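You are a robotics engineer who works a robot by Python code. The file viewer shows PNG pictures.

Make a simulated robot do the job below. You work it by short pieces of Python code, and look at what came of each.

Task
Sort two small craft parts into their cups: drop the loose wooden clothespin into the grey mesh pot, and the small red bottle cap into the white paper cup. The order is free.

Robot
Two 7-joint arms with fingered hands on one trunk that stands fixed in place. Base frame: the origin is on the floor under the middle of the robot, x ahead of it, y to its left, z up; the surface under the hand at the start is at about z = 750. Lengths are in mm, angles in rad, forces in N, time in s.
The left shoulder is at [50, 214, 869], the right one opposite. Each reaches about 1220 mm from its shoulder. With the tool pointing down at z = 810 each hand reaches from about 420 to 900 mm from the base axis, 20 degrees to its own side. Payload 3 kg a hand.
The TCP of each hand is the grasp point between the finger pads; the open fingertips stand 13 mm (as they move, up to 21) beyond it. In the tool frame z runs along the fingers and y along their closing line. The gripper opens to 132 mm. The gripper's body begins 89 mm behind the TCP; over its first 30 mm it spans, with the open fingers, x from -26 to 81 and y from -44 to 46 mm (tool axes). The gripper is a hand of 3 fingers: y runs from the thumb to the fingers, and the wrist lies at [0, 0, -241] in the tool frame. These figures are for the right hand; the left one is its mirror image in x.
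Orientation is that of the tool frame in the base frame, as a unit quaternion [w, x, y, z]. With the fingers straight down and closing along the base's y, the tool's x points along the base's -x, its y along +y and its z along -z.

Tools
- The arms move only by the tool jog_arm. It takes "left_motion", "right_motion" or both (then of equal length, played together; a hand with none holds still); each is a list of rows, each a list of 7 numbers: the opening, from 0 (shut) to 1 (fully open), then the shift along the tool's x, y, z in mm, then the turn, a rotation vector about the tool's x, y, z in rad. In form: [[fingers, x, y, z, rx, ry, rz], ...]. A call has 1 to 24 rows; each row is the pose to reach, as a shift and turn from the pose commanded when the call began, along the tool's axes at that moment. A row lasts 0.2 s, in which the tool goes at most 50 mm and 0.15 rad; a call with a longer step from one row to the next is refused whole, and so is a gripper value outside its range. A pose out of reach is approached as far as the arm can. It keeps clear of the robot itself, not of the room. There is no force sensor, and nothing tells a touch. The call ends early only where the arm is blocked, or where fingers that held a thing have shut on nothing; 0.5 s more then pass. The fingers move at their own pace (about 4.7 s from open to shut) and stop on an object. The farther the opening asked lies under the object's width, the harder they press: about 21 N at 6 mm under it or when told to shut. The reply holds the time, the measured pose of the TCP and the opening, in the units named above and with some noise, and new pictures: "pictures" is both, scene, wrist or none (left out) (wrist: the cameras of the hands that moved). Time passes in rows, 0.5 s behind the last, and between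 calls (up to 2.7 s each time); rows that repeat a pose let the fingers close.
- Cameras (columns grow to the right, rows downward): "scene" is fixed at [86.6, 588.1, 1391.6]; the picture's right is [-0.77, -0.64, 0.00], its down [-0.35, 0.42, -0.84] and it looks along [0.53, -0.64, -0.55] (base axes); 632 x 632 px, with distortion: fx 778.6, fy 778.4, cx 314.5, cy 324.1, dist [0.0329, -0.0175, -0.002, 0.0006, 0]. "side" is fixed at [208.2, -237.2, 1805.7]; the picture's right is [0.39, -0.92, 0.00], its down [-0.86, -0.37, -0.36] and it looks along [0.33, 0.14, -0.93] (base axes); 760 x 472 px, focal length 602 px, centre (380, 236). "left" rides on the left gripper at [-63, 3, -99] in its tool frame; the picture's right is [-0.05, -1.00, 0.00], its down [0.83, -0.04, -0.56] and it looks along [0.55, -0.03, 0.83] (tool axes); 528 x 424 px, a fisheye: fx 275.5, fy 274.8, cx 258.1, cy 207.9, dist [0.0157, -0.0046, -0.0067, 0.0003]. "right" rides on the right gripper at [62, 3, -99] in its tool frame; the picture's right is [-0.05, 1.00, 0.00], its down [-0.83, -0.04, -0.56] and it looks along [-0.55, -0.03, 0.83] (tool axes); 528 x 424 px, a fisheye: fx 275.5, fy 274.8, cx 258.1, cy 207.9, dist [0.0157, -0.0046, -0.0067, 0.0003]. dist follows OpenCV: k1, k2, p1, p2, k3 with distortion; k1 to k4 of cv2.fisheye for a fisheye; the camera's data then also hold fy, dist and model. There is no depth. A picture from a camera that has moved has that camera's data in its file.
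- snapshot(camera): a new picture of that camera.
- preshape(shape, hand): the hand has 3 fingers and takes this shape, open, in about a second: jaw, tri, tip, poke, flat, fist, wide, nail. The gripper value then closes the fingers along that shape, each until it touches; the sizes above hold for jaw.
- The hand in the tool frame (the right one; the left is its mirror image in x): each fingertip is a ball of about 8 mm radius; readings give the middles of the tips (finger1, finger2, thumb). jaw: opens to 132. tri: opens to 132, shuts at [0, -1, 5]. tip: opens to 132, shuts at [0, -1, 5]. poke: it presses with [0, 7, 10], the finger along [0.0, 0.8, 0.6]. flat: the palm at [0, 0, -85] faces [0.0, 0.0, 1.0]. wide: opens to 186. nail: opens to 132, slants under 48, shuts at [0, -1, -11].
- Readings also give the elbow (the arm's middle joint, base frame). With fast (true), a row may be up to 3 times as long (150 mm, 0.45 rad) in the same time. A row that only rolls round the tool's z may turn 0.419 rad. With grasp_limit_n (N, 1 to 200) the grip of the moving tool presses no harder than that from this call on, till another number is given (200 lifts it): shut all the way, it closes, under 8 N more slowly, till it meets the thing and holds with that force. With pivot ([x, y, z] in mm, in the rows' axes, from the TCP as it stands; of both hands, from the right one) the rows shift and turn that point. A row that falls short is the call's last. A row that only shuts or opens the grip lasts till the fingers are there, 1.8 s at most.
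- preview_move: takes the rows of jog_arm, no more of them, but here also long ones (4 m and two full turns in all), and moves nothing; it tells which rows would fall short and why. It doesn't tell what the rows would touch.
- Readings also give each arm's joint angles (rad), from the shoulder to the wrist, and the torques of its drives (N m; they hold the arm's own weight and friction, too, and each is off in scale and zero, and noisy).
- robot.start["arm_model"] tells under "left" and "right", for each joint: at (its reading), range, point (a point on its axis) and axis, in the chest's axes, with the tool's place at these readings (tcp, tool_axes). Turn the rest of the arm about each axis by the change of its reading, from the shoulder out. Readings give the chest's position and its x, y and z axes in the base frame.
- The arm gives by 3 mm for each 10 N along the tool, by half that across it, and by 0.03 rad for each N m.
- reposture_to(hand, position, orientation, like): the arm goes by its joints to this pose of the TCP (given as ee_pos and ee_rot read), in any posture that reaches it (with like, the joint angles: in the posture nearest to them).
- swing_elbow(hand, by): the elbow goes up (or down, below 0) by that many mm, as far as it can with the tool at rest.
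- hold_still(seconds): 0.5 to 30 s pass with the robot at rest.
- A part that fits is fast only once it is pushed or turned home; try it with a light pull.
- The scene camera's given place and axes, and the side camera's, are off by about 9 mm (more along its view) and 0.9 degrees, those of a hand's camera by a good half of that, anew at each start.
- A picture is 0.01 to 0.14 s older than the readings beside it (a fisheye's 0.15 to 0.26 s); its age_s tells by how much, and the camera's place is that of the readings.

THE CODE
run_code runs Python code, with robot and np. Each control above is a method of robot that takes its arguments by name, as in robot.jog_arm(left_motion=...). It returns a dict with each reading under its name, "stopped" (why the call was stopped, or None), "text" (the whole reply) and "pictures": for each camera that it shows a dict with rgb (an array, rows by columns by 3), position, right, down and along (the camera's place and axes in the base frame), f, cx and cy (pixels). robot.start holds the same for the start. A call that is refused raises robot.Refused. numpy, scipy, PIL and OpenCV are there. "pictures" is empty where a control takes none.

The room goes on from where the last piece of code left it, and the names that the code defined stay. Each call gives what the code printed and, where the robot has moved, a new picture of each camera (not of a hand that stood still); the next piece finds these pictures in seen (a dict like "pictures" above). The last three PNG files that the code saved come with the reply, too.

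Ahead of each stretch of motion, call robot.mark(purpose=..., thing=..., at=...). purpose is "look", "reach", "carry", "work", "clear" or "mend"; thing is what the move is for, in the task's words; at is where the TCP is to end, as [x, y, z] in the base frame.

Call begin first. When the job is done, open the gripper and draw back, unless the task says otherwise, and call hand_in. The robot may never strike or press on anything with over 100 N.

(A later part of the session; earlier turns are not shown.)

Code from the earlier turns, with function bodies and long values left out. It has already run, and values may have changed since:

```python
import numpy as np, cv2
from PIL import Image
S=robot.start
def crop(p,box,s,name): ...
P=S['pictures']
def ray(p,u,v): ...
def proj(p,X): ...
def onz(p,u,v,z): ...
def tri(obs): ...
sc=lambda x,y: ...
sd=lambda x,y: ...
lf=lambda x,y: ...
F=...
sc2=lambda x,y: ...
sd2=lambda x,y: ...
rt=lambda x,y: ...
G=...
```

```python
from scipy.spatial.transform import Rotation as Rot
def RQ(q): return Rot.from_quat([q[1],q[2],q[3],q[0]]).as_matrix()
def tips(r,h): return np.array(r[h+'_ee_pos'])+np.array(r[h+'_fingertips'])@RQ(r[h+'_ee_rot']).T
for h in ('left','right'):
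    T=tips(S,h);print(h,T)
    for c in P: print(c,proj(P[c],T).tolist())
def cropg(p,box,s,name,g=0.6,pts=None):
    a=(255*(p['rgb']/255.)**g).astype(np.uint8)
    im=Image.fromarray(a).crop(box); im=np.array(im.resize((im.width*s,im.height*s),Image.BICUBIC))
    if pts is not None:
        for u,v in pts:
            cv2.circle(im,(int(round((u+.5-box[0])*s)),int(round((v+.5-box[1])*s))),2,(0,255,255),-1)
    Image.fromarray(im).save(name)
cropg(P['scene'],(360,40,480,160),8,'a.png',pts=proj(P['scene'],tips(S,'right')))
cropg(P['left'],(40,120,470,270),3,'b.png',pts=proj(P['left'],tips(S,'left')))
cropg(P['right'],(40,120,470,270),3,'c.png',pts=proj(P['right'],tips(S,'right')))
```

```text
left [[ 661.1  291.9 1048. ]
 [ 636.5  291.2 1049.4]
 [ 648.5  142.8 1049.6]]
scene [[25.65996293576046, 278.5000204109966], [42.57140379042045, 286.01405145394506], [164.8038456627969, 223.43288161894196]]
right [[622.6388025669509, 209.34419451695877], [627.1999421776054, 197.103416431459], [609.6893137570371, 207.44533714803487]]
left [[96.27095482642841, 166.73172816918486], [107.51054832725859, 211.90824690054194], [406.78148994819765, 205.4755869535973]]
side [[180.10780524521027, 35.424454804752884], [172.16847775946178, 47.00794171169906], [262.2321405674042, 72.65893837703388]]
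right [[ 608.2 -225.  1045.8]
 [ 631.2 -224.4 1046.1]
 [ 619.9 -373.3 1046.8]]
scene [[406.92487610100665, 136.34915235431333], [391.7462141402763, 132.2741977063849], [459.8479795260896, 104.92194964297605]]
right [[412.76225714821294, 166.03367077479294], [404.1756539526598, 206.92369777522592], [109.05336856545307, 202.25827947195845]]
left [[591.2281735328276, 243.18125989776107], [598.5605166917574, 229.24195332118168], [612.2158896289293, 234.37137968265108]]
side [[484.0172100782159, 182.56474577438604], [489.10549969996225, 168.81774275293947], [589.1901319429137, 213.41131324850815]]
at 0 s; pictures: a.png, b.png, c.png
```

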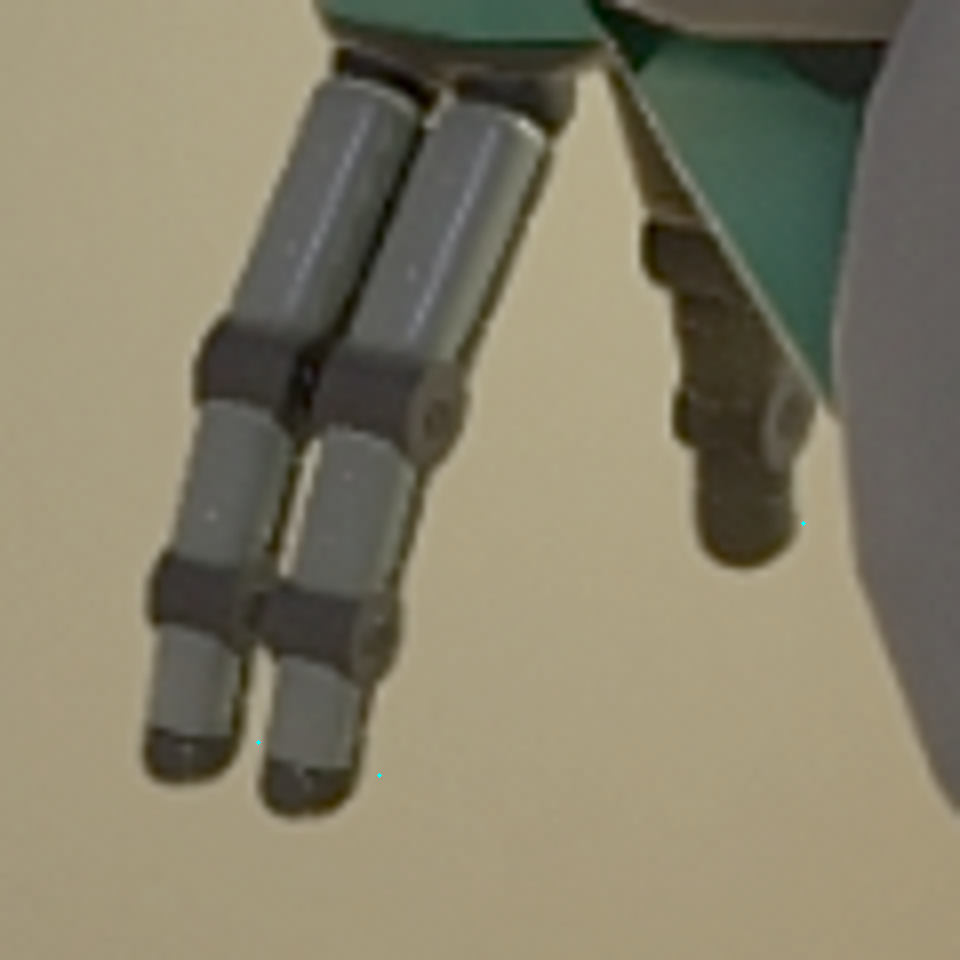

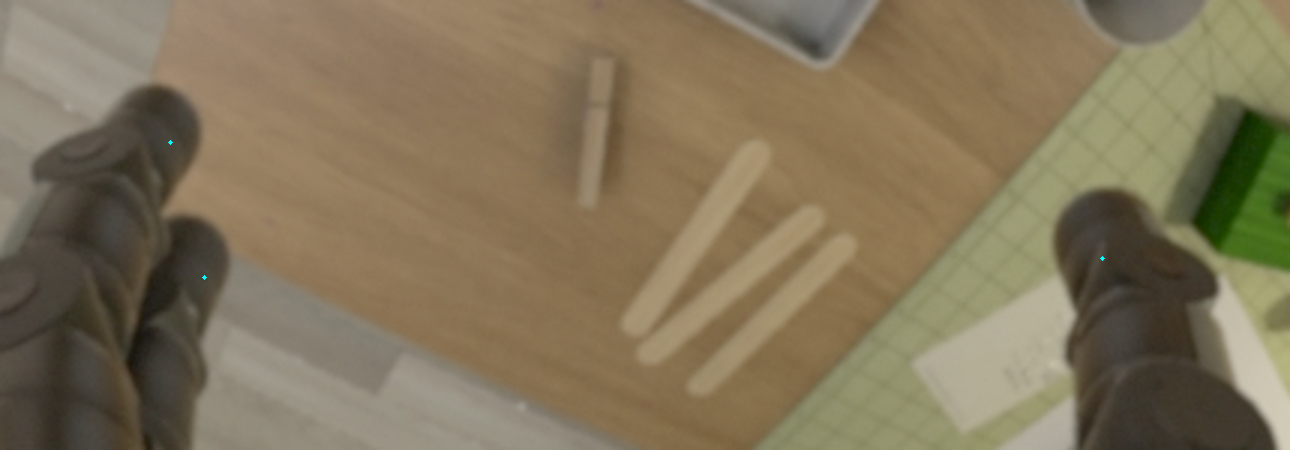

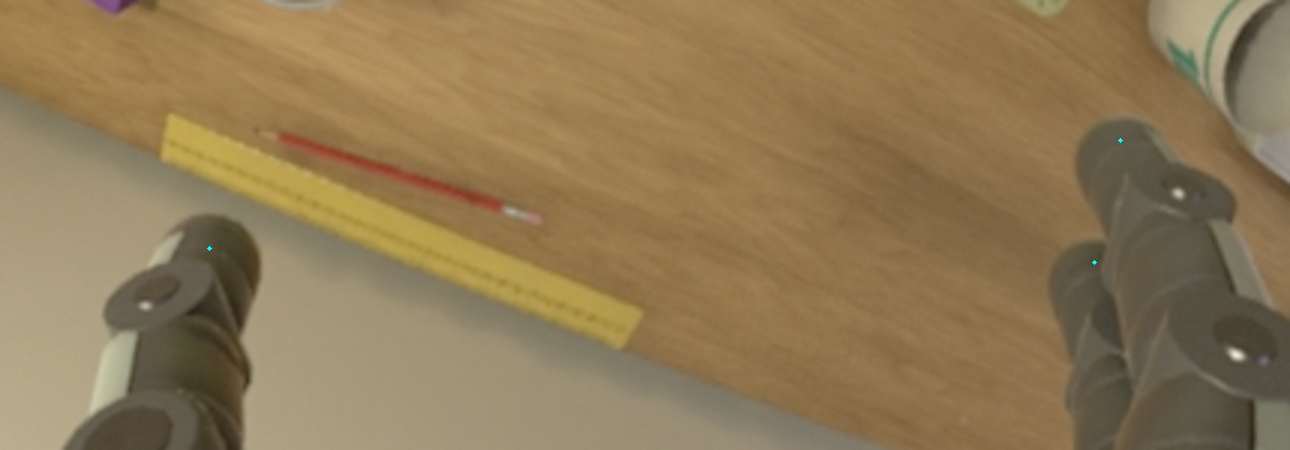

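```python
from scipy.optimize import least_squares
for c in P: P[c]['name']=c
def mk(p,x0,y0,s): return lambda x,y:(p,x0+x/s-.5,y0+y/s-.5)
sc3=mk(P['scene'],0,130,4); sd3=mk(P['side'],130,0,5); rt3=mk(P['right'],260,0,4)
sc4=mk(P['scene'],230,400,4); sd4=mk(P['side'],170,190,5); lf4=mk(P['left'],220,130,4)
sc5=mk(P['scene'],360,40,8); lf5=mk(P['left'],40,120,3); rt5=mk(P['right'],40,120,3)
OBS={k:list(v) for k,v in {**F,**G}.items() if k!='stick'}
OBS['red'].append(rt3(1010,535)); OBS['cup'].append(rt3(826,568)); OBS['traycorner'].append(rt3(977,369))
OBS.update({
's1a':[sc4(100,411),sd4(448,145),lf4(289,165)],
's1b':[sc4(283,775),sd4(151,360),lf4(127,390)],
's2a':[sc4(289,405),sd4(484,265),lf4(362,251)],
's2b':[sc4(380,798),sd4(146,425),lf4(148,429)],
's3a':[sc4(389,389),sd4(519,330),lf4(406,288)],
's3b':[sc4(549,767),sd4(191,524),lf4(213,471)],
'card1':[sc4(767,398),sd4(565,600),lf4(496,444)],
'card2':[sc4(1082,395),sd4(627,835),lf4(565,538)],
'grid0':[sc4(906,787),sd4(222,749)],
'grid12':[sc(819,217),rt3(520,467)],
'gb1':[sc2(96,583),rt3(434,274),lf4(982,122)],
'gb2':[sc2(333,452),rt3(51,214),lf4(1129,196)],
'gb3':[sc2(288,692),rt3(469,31),lf4(906,291)],
'ycap':[sc2(473,387),rt(1034,74),lf4(1155,305)],
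'speck':[sc(193,856),sd(294,346),lf(157,365)],
'speck2':[sc(341,191),sd(1065,136)],
'speck3':[sd2(508,853),rt(268,178)],
'pb1':[sd2(581,531),rt(315,497)],
'pb2':[sd2(774,792),rt(106,374)],
'pb3':[sd2(418,626),rt(384,295)],
'traycorner3':[sd3(738,300),rt3(997,850)],
})
FLAT={'speck':0,'speck2':0,'speck3':0,'s1a':1.8,'s1b':1.8,'s2a':1.8,'s2b':1.8,'s3a':1.8,'s3b':1.8,'grid0':2.5,'grid12':2.5,'card1':3,'card2':3,'ruler1':2}
TL=tips(S,'left');TR=tips(S,'right')
KN=[(TL[0],sc3(55,585)),(TL[1],sc3(117,618)),(TL[2],sc3(619,368)),
(TR[0],sc5(310,768)),(TR[1],sc5(191,737)),(TR[2],sc5(745,520)),
(TL[0],sd3(270,163)),(TL[1],sd3(231,218)),(TL[2],sd3(686,350)),(TR[2],sd2(303,118)),
(TL[0],lf5(154,133)),(TL[1],lf5(187,260)),(TL[2],lf5(1106,240)),
(TR[0],rt5(1125,165)),(TR[1],rt5(1094,285)),(TR[2],rt5(214,262))]
CN=['scene','side','left','right']
def corr(p,c):
    R0=np.stack([p['right'],p['down'],p['along']],1)
    R=R0@Rot.from_rotvec(c[3:]).as_matrix()
    q=dict(p); q['position']=p['position']+R0@c[:3]; q['right'],q['down'],q['along']=R.T
    return q
def BA(verbose=True):
    global CC,PT,ZT
    keys=list(OBS)
    x0=np.concatenate([np.zeros(24),[750]]+[tri(OBS[k])[0] for k in keys])
    def res(x,show=False):
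        C={n:x[6*i:6*i+6] for i,n in enumerate(CN)}; r=[]; cache={}
        def cp(p):
            if id(p) not in cache: cache[id(p)]=corr(p,C[p['name']])
            return cache[id(p)]
        for n in CN:
            s=1 if n in('scene','side') else .6
            r+=list(C[n][:3]/(np.array([5,5,9])*s))+list(C[n][3:]/(0.01*s))
        r.append((x[24]-750)/8)
        for i,k in enumerate(keys):
            X=x[25+3*i:28+3*i]
            for p,u,v in OBS[k]:
                e=proj(cp(p),X)[0]-[u,v]; r+=list(e/0.6)
                if show and np.abs(e).max()>1.2: print('  res',k,p['name'],e)
            if k in FLAT: r.append((X[2]-x[24]-FLAT[k])/0.7)
        for X,(p,u,v) in KN:
            e=proj(cp(p),X)[0]-[u,v]; r+=list(e/(1.0 if p['name'] in('scene','side') else 1.8))
            if show: print('  kn',p['name'],e)
        return np.array(r)
    s=least_squares(res,x0,loss='soft_l1',x_scale='jac')
    res(s.x,verbose)
    CC={n:s.x[6*i:6*i+6] for i,n in enumerate(CN)}; ZT=s.x[24]
    PT={k:s.x[25+3*i:28+3*i] for i,k in enumerate(keys)}
    for n in CN: print(n,CC[n][:3],np.degrees(CC[n][3:]).round(2).tolist())
    print('table',ZT)
BA()
for k in PT: print(k,PT[k])
```

```text
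res gb1 left [0.1 2.1]
  kn scene [-0.2  0.1]
  kn scene [ 0.9 -0.6]
  kn scene [-0.5  0. ]
  kn scene [0.2 0.1]
  kn scene [ 0.1 -0.2]
  kn scene [-0.3 -0.1]
  kn side [ 0.1 -0.2]
  kn side [-0.1  0.4]
  kn side [-0.7 -0.6]
  kn side [1.  0.9]
  kn left [ 0.2 -1.8]
  kn left [0.7 2.2]
  kn left [-1.6  0.3]
  kn right [-0.9 -1.1]
  kn right [ 0.6 -0.9]
  kn right [1.  1.6]
scene [11.9  1.1 -1.1] [-0.03, -0.03, -0.19]
side [0.3 8.  8.1] [0.25, -0.44, -0.01]
left [0.5 2.8 2.4] [0.24, 0.37, 0.34]
right [-0.6 -2.7 -1.2] [0.27, -0.14, -0.13]
table 750.3580571419328
red [659.8 196.  765.2]
purple [709.5 105.6 767. ]
grey [633.8 142.  765.9]
cup [663.5   2.2 833.6]
pinhead [572.  234.  762.7]
pintail [490.3 241.  767.6]
traycorner [581.  127.8 777.9]
traycorner2 [734.6  53.2 778.4]
pot [ 585.4 -434.2  844.9]
potbot [ 585.5 -433.8  757.4]
penciltip [ 714.2 -530.9  753. ]
ruler1 [ 725.4 -603.7  752.3]
s1a [518.2 152.2 751.8]
s1b [400.4 212.  752.3]
s2a [479.7 116.9 751.9]
s2b [378.  201.7 752.2]
s3a [462.3  94.  751.8]
s3b [352.  168.4 752.2]
card1 [377.9  31.8 753.7]
card2 [311.8 -25.3 753.6]
grid0 [282.3 117.6 753. ]
grid12 [656.8 -96.  753. ]
gb1 [ 580.6 -152.8  788.4]
gb2 [ 563.1 -278.7  788.9]
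gb3 [ 495.1 -142.2  788.7]
ycap [ 520.2 -294.6  825.3]
speck [596.7 238.5 750.4]
speck2 [801.5  -1.7 750.3]
speck3 [ 491.9 -596.8  750.3]
pb1 [ 625.6 -580.3  784.4]
pb2 [ 549.2 -679.3  784.4]
pb3 [ 555.9 -524.7  789.9]
traycorner3 [845.1 275.  771.4]
at 0 s; pictures: none, as the robot has not moved
```

```python
C={n:corr(P[n],CC[n]) for n in CN}
def oz(o,z): return onz(corr(o[0],CC[o[0]['name']]),o[1],o[2],z)
d=lambda a,b:round(float(np.linalg.norm(a-b)),1)
print('cap dia',d(oz(sc(106,640),760),oz(sc(214,640),760)),d(oz(lf(241,208),764),oz(lf(325,208),764)))
print('cup dia',d(oz(sc(484,145),833.6),oz(sc(724,138),833.6)))
print('pot dia',d(oz(sd2(166,447),845),oz(sd2(369,447),845)))
print('pin w',d(oz(sc(246,868),762.7),oz(sc(277,849),762.7)),d(oz(sc(440,1030),767.6),oz(sc(470,1008),767.6)))
print('pin bottom tail',oz(sc(459,1061),751),oz(sc(459,1061),753))
print('tray edge',oz(sc(0,757),777.5),oz(sc(490,607),777.5),oz(sd(146,42),777.5),oz(lf(0,212),777.5))
for z in (750,752,754,756): print('cap bottom front',z,d(oz(sc(163,696),z)[:2],PT['red'][:2]))
def circ(c,r,n=24): return np.array([[c[0]+r*np.cos(a),c[1]+r*np.sin(a),c[2]] for a in np.linspace(0,2*np.pi,n,endpoint=False)])
pts=np.vstack([circ(PT['red'],15),circ([659.8,196,752.5],15),circ(PT['cup'],38),PT['pinhead'],PT['pintail']])
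cropg(P['scene'],(110,420,240,580),7,'a.png',pts=proj(C['scene'],pts))
cropg(P['side'],(195,130,310,225),9,'b.png',pts=proj(C['side'],pts))
cropg(P['side'],(0,0,760,472),2,'c.png')
```

```text
cap dia 31.3 28.8
cup dia 76.3
pot dia 82.6
pin w 9.8 9.7
pin bottom tail [490.6 240.8 751. ] [489.3 241.9 753. ]
tray edge [642.2 263.2 777.5] [582.9 136.8 777.5] [683.3 344.3 777.5] [657.7 291.4 777.5]
cap bottom front 750 11.6
cap bottom front 752 13.7
cap bottom front 754 15.8
cap bottom front 756 18.0
at 0 s; pictures: a.png, b.png, c.png
```

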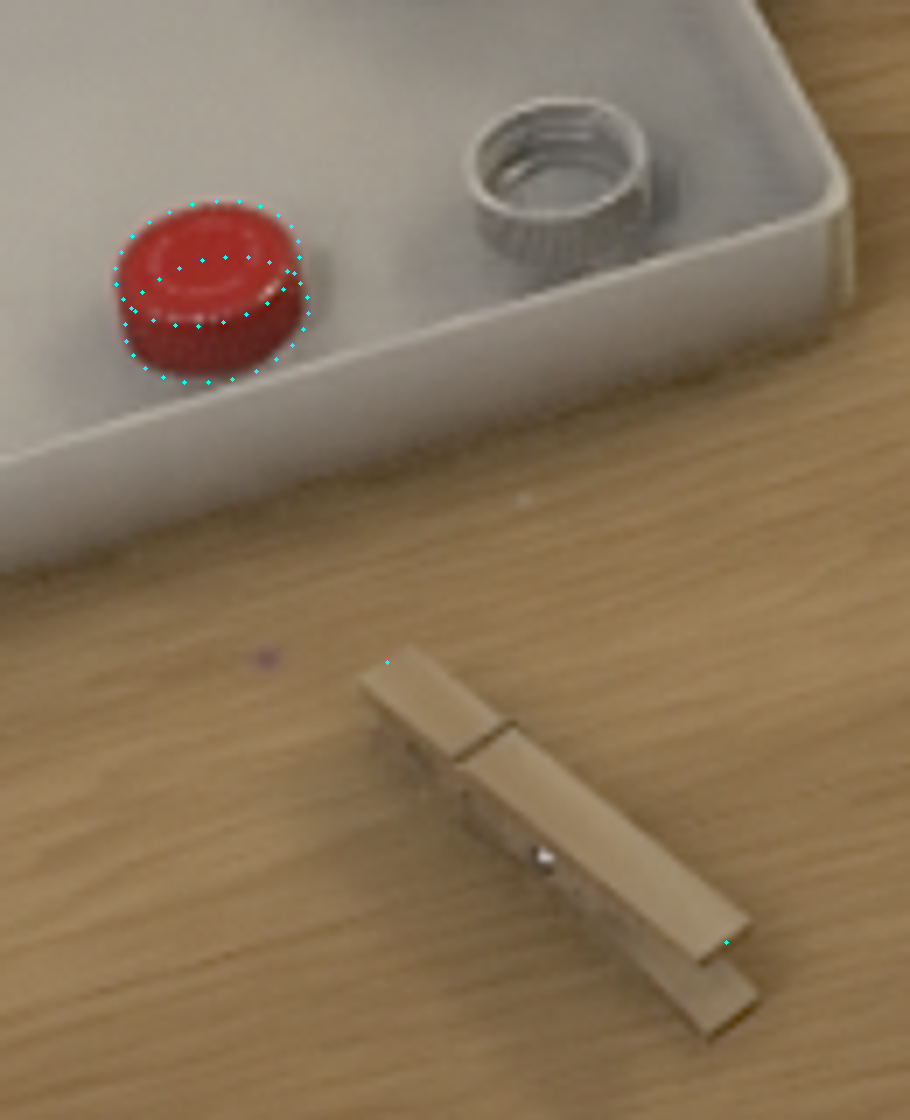

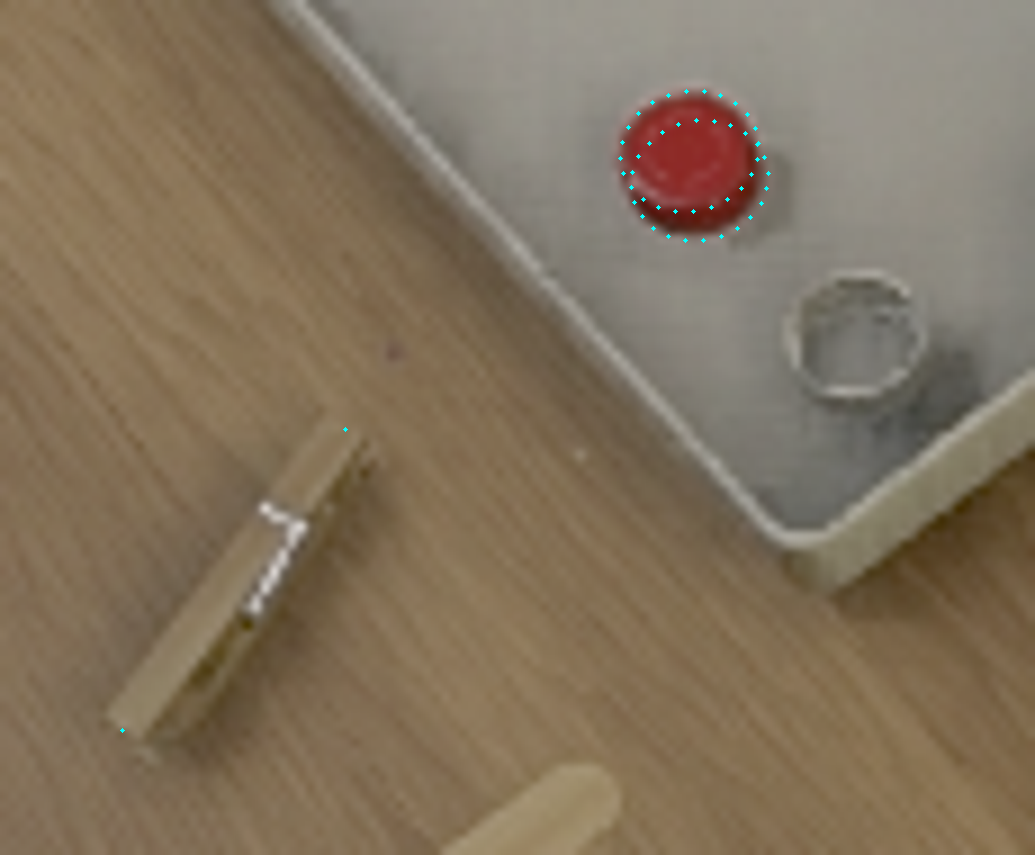

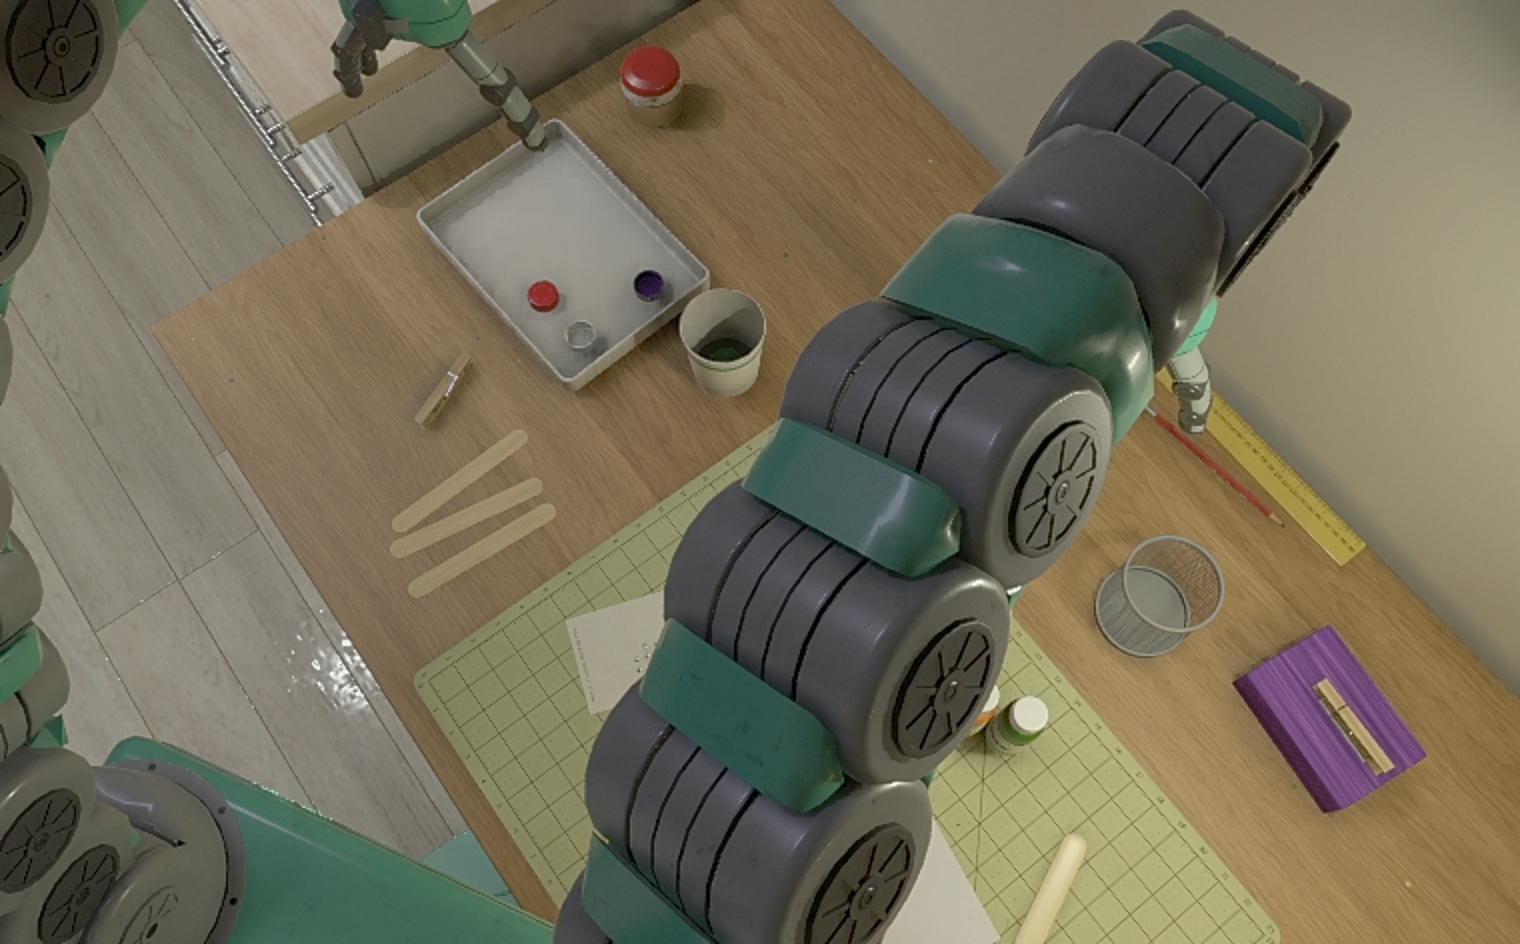

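```python
R0=np.diag([-1.,1,-1])
def ori(yaw,tilt=0):  # degrees; tilt>0: fingers point outward along the yaw direction
    return Rot.from_euler('z',yaw,degrees=True).as_matrix()@Rot.from_euler('y',-tilt,degrees=True).as_matrix()@R0
CMD={'left':[np.array([649.2,217.3,1053.5]),R0.copy(),132.],'right':[np.array([619.6,-298.1,1051.8]),R0.copy(),132.]}
def rows(h,poses):
    p0,Rc,_=CMD[h]
    return [[float(np.clip(w/132,0,1))]+(Rc.T@(np.array(p,float)-p0)).tolist()+Rot.from_matrix(Rc.T@R).as_rotvec().tolist() for p,R,w in poses]
L=[([660,196,830],ori(-5),44),([660,196,772],ori(-5),44),([660,196,870],ori(-5),44),([663,2,855],ori(-19),44),([542,236,830],ori(-5),30),([542,236,767],ori(-5),30),([542,236,900],ori(-5),30),([620,-100,950],ori(-29,35),30),([582,-430,930],ori(-50,65),30),([582,-430,870],ori(-50,65),30)]
Rr=[(CMD['right'][0],R0,132)]*6+[([400,-670,1052],ori(-44),132)]*4
r=robot.preview_move(left_motion=rows('left',L),right_motion=rows('right',Rr)); print(r['text'])
print('bottles',tri([(C['side'],513.5,357),(C['left'],)+lf4(1187,478)[1:]]))
cropg(P['left'],(400,160,528,380),6,'a.png')
```

```text
every row is in reach
left fingertips at the last pose, as now bent (base frame): [[645.0, -390.0, 879.0], [639.0, -382.0, 857.0], [527.0, -481.0, 868.0]]
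right fingertips at the last pose, as now bent (base frame): [[443.0, -608.0, 1048.0], [460.0, -625.0, 1048.0], [348.0, -724.0, 1049.0]]
bottles (array([ 434.1, -358.3,  861.7]), [1.4, 1.4])
at 0 s; pictures: scene, side, a.png
```

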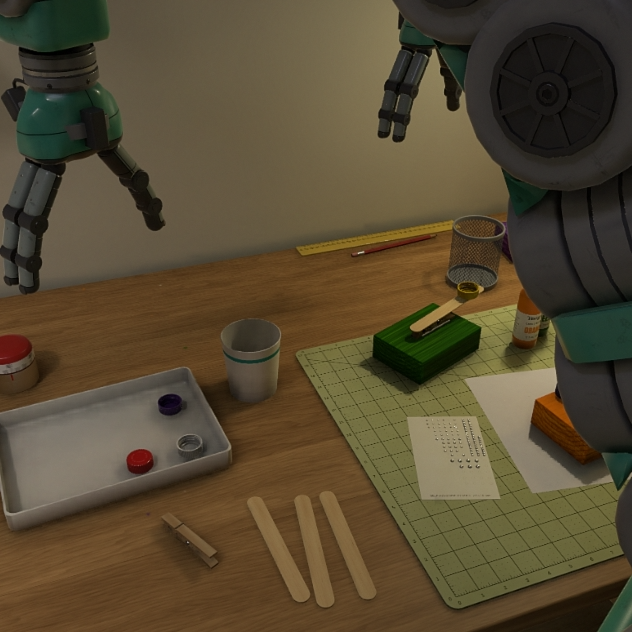

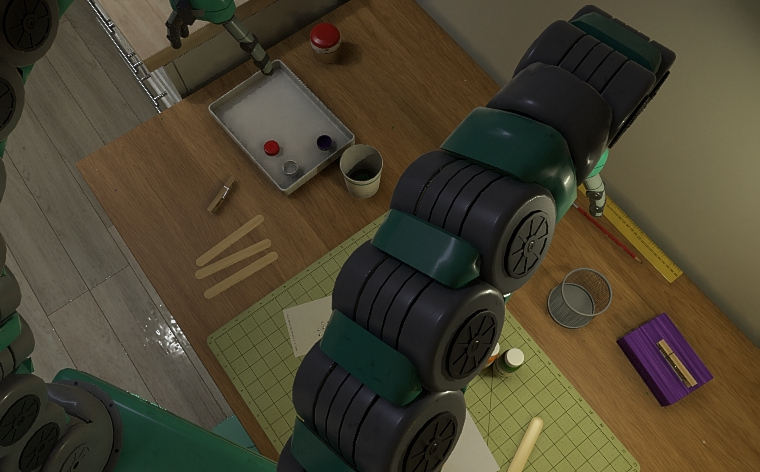

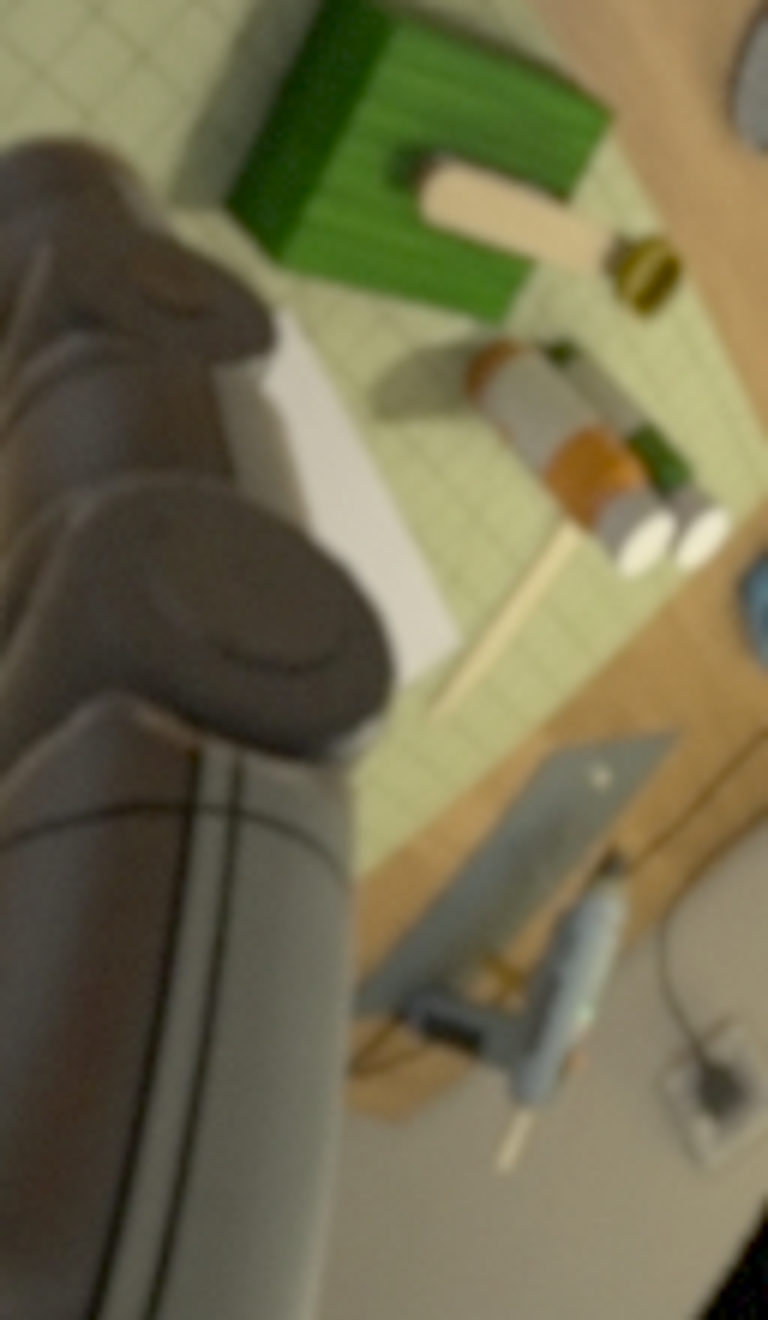

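```python
from scipy.spatial.transform import Slerp
def ease(t): return 0.5-0.5*np.cos(np.pi*t)
def bez(pts,s):
    pts=[np.array(p,float) for p in pts]
    while len(pts)>1: pts=[a*(1-s)+b*s for a,b in zip(pts,pts[1:])]
    return pts[0]
def seg(start,ctrl,R,w,n,rot=(0,1),grip=(0,1)):
    p0,Ra,w0=start
    sl=Slerp([0,1],Rot.from_matrix([Ra,R]))
    ss=np.linspace(0,1,400); B=np.array([bez([p0]+list(ctrl),s) for s in ss])
    al=np.r_[0,np.cumsum(np.linalg.norm(np.diff(B,axis=0),axis=1))]; al=al/max(al[-1],1e-9)
    out=[]
    for i in range(1,n+1):
        t=i/n; s=np.interp(ease(t),al,ss) if i<n else 1.
        tr=np.clip((t-rot[0])/(rot[1]-rot[0]),0,1); tg=np.clip((t-grip[0])/(grip[1]-grip[0]),0,1)
        out.append((bez([p0]+list(ctrl),s),sl(ease(tr)).as_matrix(),w0+(w-w0)*tg))
    return out
def go(left=None,right=None,**kw):
    global last
    a={}
    if left: a['left_motion']=rows('left',left)
    if right: a['right_motion']=rows('right',right)
    last=robot.jog_arm(**a,**kw)
    if left: CMD['left']=[np.array(left[-1][0],float),left[-1][1],left[-1][2]]
    if right: CMD['right']=[np.array(right[-1][0],float),right[-1][1],right[-1][2]]
    print('stopped:',last['stopped']); print(last['text'])
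    return last
robot.mark(purpose='reach',thing='small red bottle cap',at=[660,196,773])
r1=go(seg(CMD['left'],[[659.8,196,930],[659.8,196,812]],ori(-5),45,16))
print(tips(r1,'left'))
```

```text
stopped: None
time: 3.7
left_ee_pos: [660.7, 195.4, 811.9]
left_ee_rot: [0.001, 0.041, 0.999, -0.002]
left_gripper_width: 44.0
left_shape: jaw
left_fingertips: [[-12.2, 27.6, 3.6], [11.9, 28.4, 3.7], [0.4, -28.9, 2.2]]
left_joint angles: [-0.009, 0.257, -0.019, 0.363, 0.04, 0.305, 1.501]
left_joint torques: [0.4, -18.27, 0.94, -3.3, -0.12, 0.0, -0.03]
left_elbow: [482.3, 197.0, 1273.0]
right_ee_pos: [619.5, -298.3, 1051.4]
right_ee_rot: [0.0, 0.0, 1.0, -0.001]
right_gripper_width: 132.0
right_shape: jaw
right_fingertips: [[11.3, 73.3, 5.5], [-11.7, 73.9, 5.2], [-0.4, -75.0, 4.8]]
right_joint angles: [0.524, 0.147, -0.26, 0.267, 0.468, 0.525, -1.85]
right_joint torques: [-1.29, -16.47, 6.67, -2.18, -0.07, -0.11, 0.15]
right_elbow: [386.0, -229.1, 1395.1]
left joints allow a turn about the tool's z of: [4.712, -1.571]
chest position: [-0.9, -0.7, 953.3]
chest axes: [[1.0, 0.0, 0.0], [0.0, 1.0, 0.0], [0.0, 0.0, 1.0]]
[[675.1 221.9 808.2]
 [651.2 224.7 808.1]
 [657.9 166.6 809.8]]
at 4 s; pictures: scene, left, side
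```

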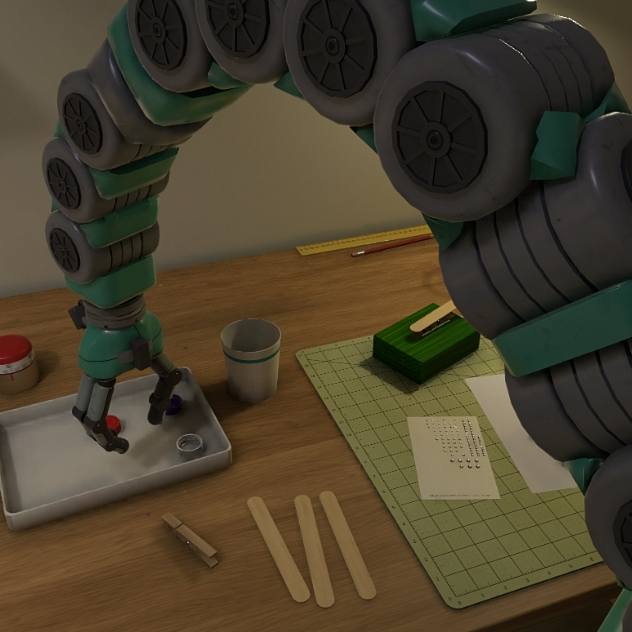

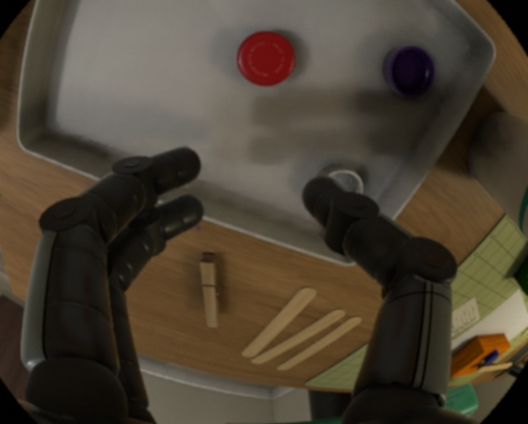

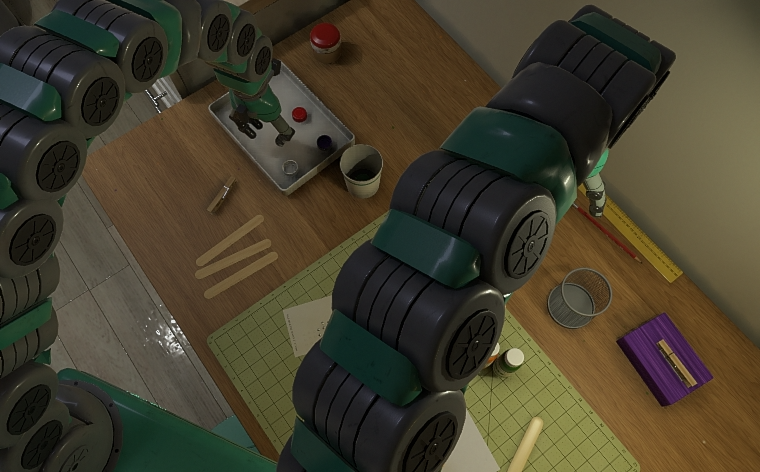

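```python
def grab(cams):
    o={}
    for c in cams:
        r=robot.snapshot(camera=c); o[c]=r['pictures'][c]; o[c]['name']=c
    return o,r
V1=dict(seen)
for c in V1: V1[c]['name']=c
V2,rs=grab(['scene','side','left'])
print(rs['text'][:400])
def redblob(p,box):
    a=p['rgb'].astype(float); m=(a[...,0]>2.2*a[...,1])&(a[...,0]>2.2*a[...,2])&(a[...,0]>50)
    mm=np.zeros_like(m); mm[box[1]:box[3],box[0]:box[2]]=1; v,u=np.nonzero(m&mm); return u.mean(),v.mean(),len(u)
for V in (V1,V2):
    a=redblob(V['side'],(250,90,340,180)); b=redblob(V['left'],(150,0,400,200))
    print(a,b,onz(corr(V['side'],CC['side']),*a[:2],760),onz(corr(V['left'],CC['left']),*b[:2],764))
cropg(V2['scene'],(60,370,240,480),6,'a.png',pts=proj(C['scene'],tips(r1,'left')))
cropg(V2['side'],(225,85,345,195),8,'b.png',pts=proj(C['side'],tips(r1,'left')))
cl=corr(V2['left'],CC['left'])
cropg(V2['left'],(140,10,500,390),3,'c.png',pts=proj(cl,np.vstack([tips(r1,'left')]+[PT[k] for k in PT])))
```

```text
taken
(np.float64(298.93055555555554), np.float64(113.13194444444444), 144) (np.float64(266.2468513853904), np.float64(57.960537363560036), 2382) [751.6 181.2 760. ] [712.6 187.2 764. ]
(np.float64(299.59712230215825), np.float64(112.58992805755396), 139) (np.float64(270.7889344262295), np.float64(32.10737704918033), 2440) [753.3 180.5 760. ] [726.3 184.4 764. ]
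at 4 s; pictures: a.png, b.png, c.png
```

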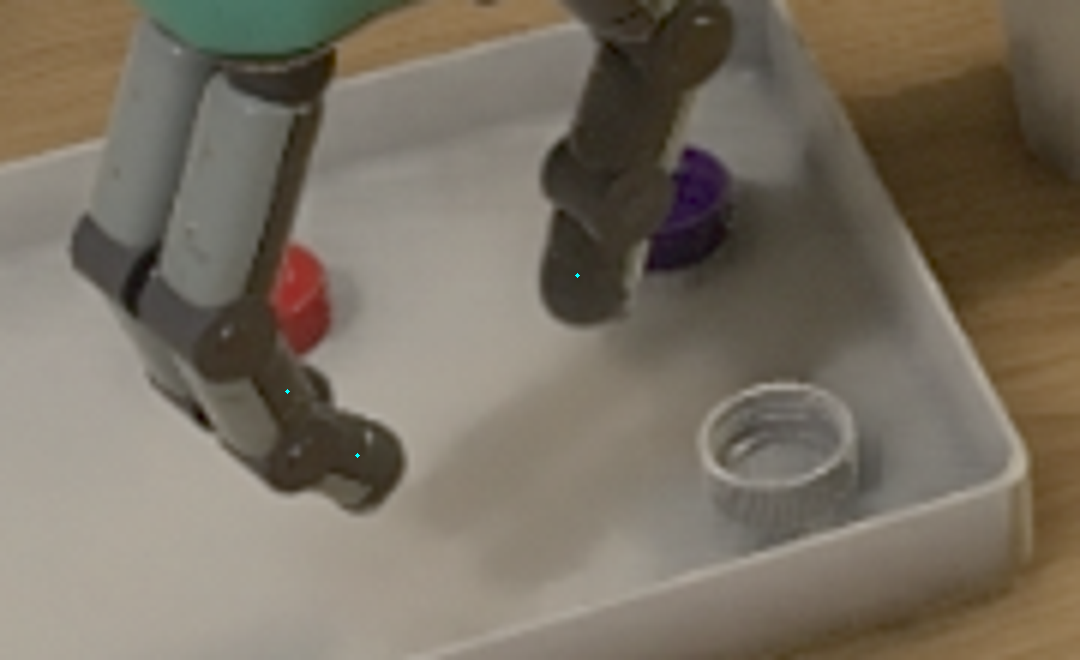

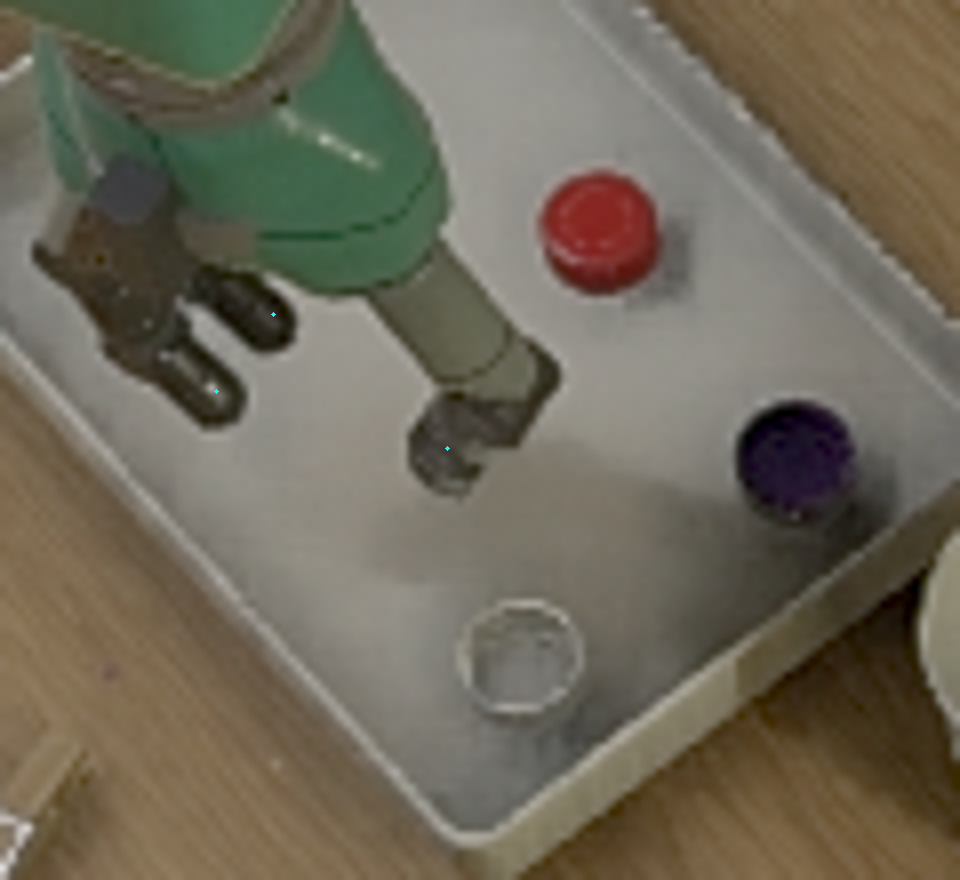

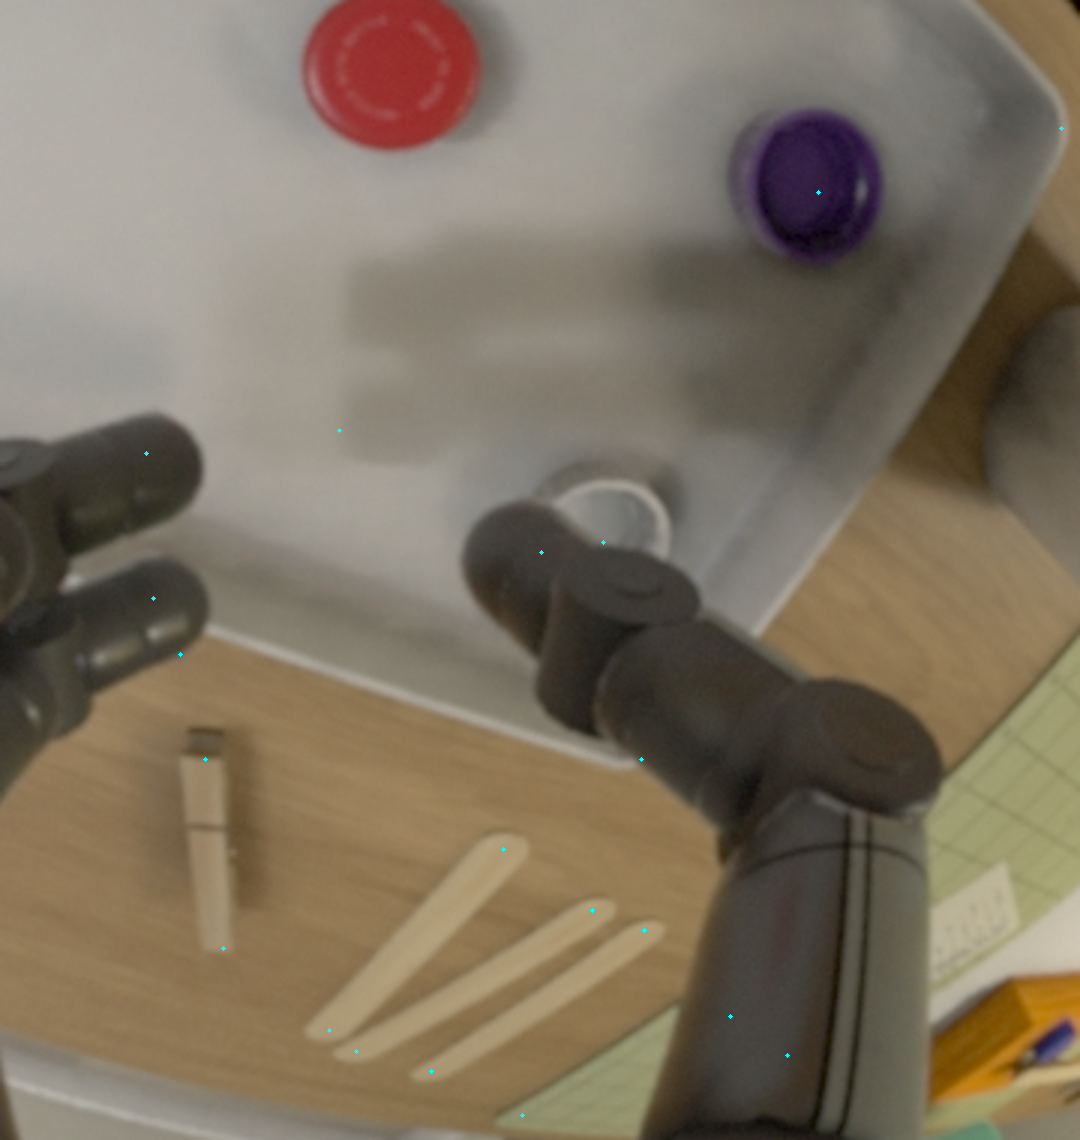

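```python
for i in range(6):
    V,rs=grab(['side'])
    a=redblob(V['side'],(250,70,350,180)); print(rs.get('time'),V['side']['age_s'],np.round(a,2).tolist(),onz(C['side'],*a[:2],760))
V3,rs=grab(['scene','side','left'])
cropg(V3['scene'],(40,360,240,480),5,'a.png')
cropg(V3['side'],(225,65,365,195),7,'b.png')
cropg(V3['left'],(0,0,528,424),2,'c.png')
```

```text
None 0.085 [299.52, 112.62, 140.0] [753.2 180.6 760. ]
None 0.085 [299.56, 112.5, 137.0] [753.5 180.7 760. ]
None 0.085 [299.64, 112.53, 138.0] [753.5 180.5 760. ]
None 0.085 [299.55, 112.52, 138.0] [753.4 180.7 760. ]
None 0.085 [299.57, 112.46, 136.0] [753.6 180.7 760. ]
None 0.085 [299.6, 112.59, 139.0] [753.3 180.5 760. ]
at 4 s; pictures: a.png, b.png, c.png
```

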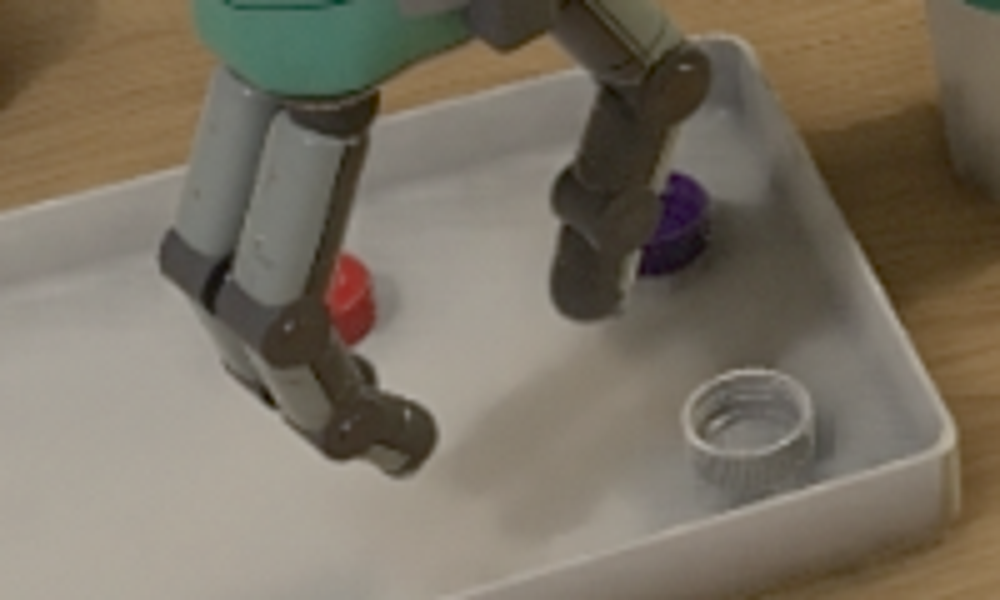

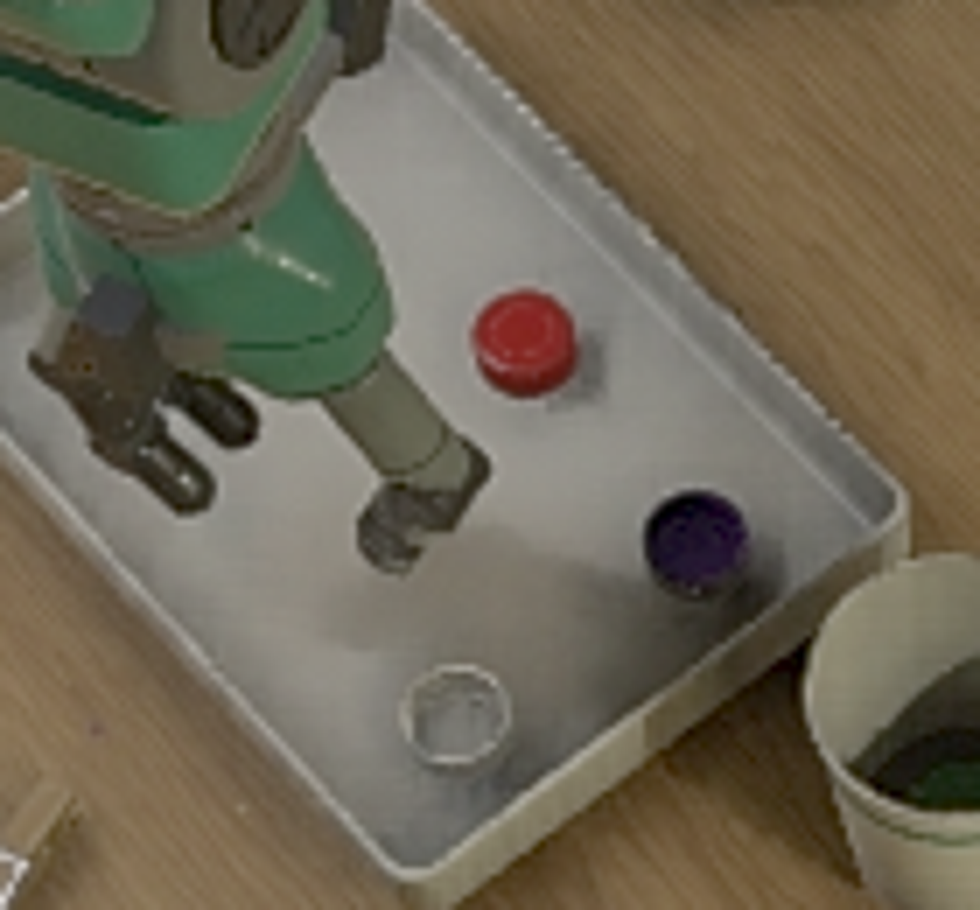

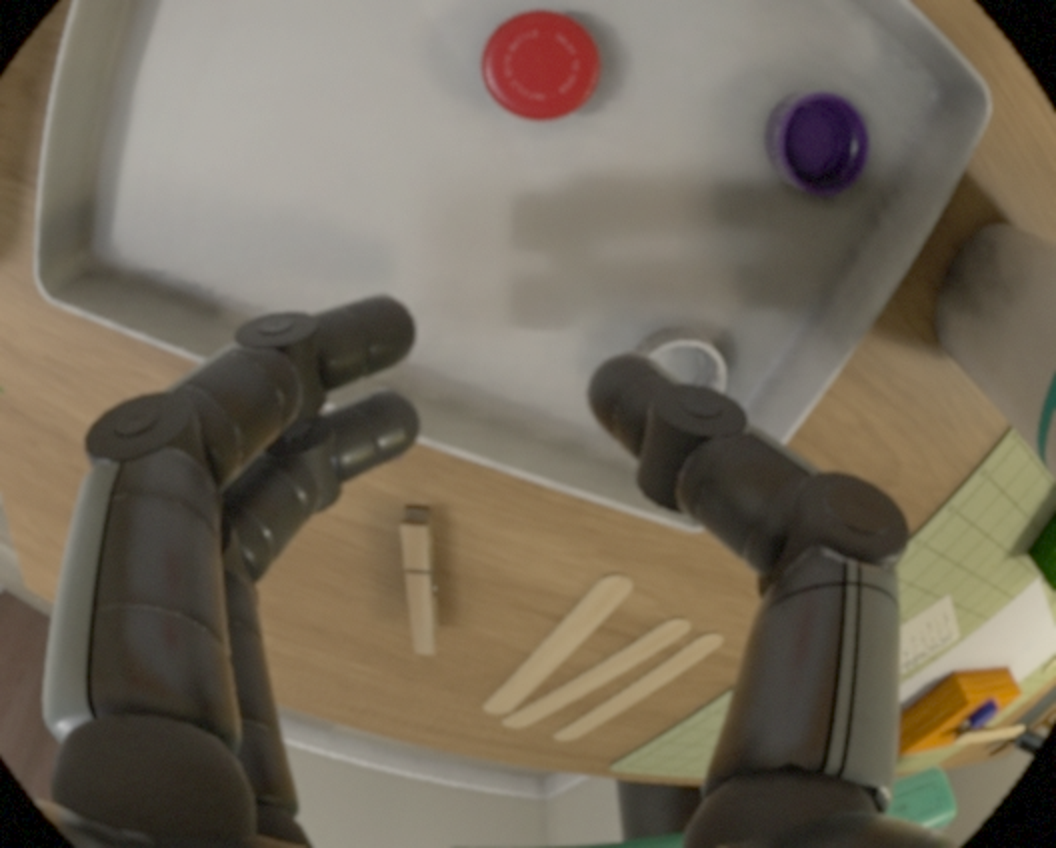

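```python
rh=robot.hold_still(seconds=0.7)
print(rh['time'],rh['left_ee_pos'],rh['left_ee_rot'],rh['left_gripper_width'],rh['left_fingertips'])
V3,rs=grab(['scene','side','left'])
a=redblob(V3['side'],(250,70,350,180)); print(a,onz(C['side'],*a[:2],760))
a=redblob(P['side'],(250,70,350,180)); print('start',a,onz(C['side'],*a[:2],760))
cl=corr(V3['left'],CC['left'])
cropg(V3['scene'],(40,360,240,480),5,'a.png',pts=proj(C['scene'],tips(rh,'left')))
cropg(V3['side'],(225,65,365,195),7,'b.png',pts=proj(C['side'],tips(rh,'left')))
cropg(V3['left'],(140,0,510,390),3,'c.png',pts=proj(cl,np.vstack([tips(rh,'left')]+[PT[k] for k in PT])))
```

```text
4.7 [660.9, 195.4, 812.1] [0.001, 0.041, 0.999, -0.002] 44.5 [[-12.3, 29.7, 5.5], [11.9, 30.1, 4.8], [-0.6, -30.4, 4.2]]
(np.float64(299.65942028985506), np.float64(112.54347826086956), 138) [753.5 180.5 760. ]
start (np.float64(271.1592356687898), np.float64(147.0891719745223), 157) [660.5 197.2 760. ]
at 5 s; pictures: scene, side, a.png, b.png, c.png
```

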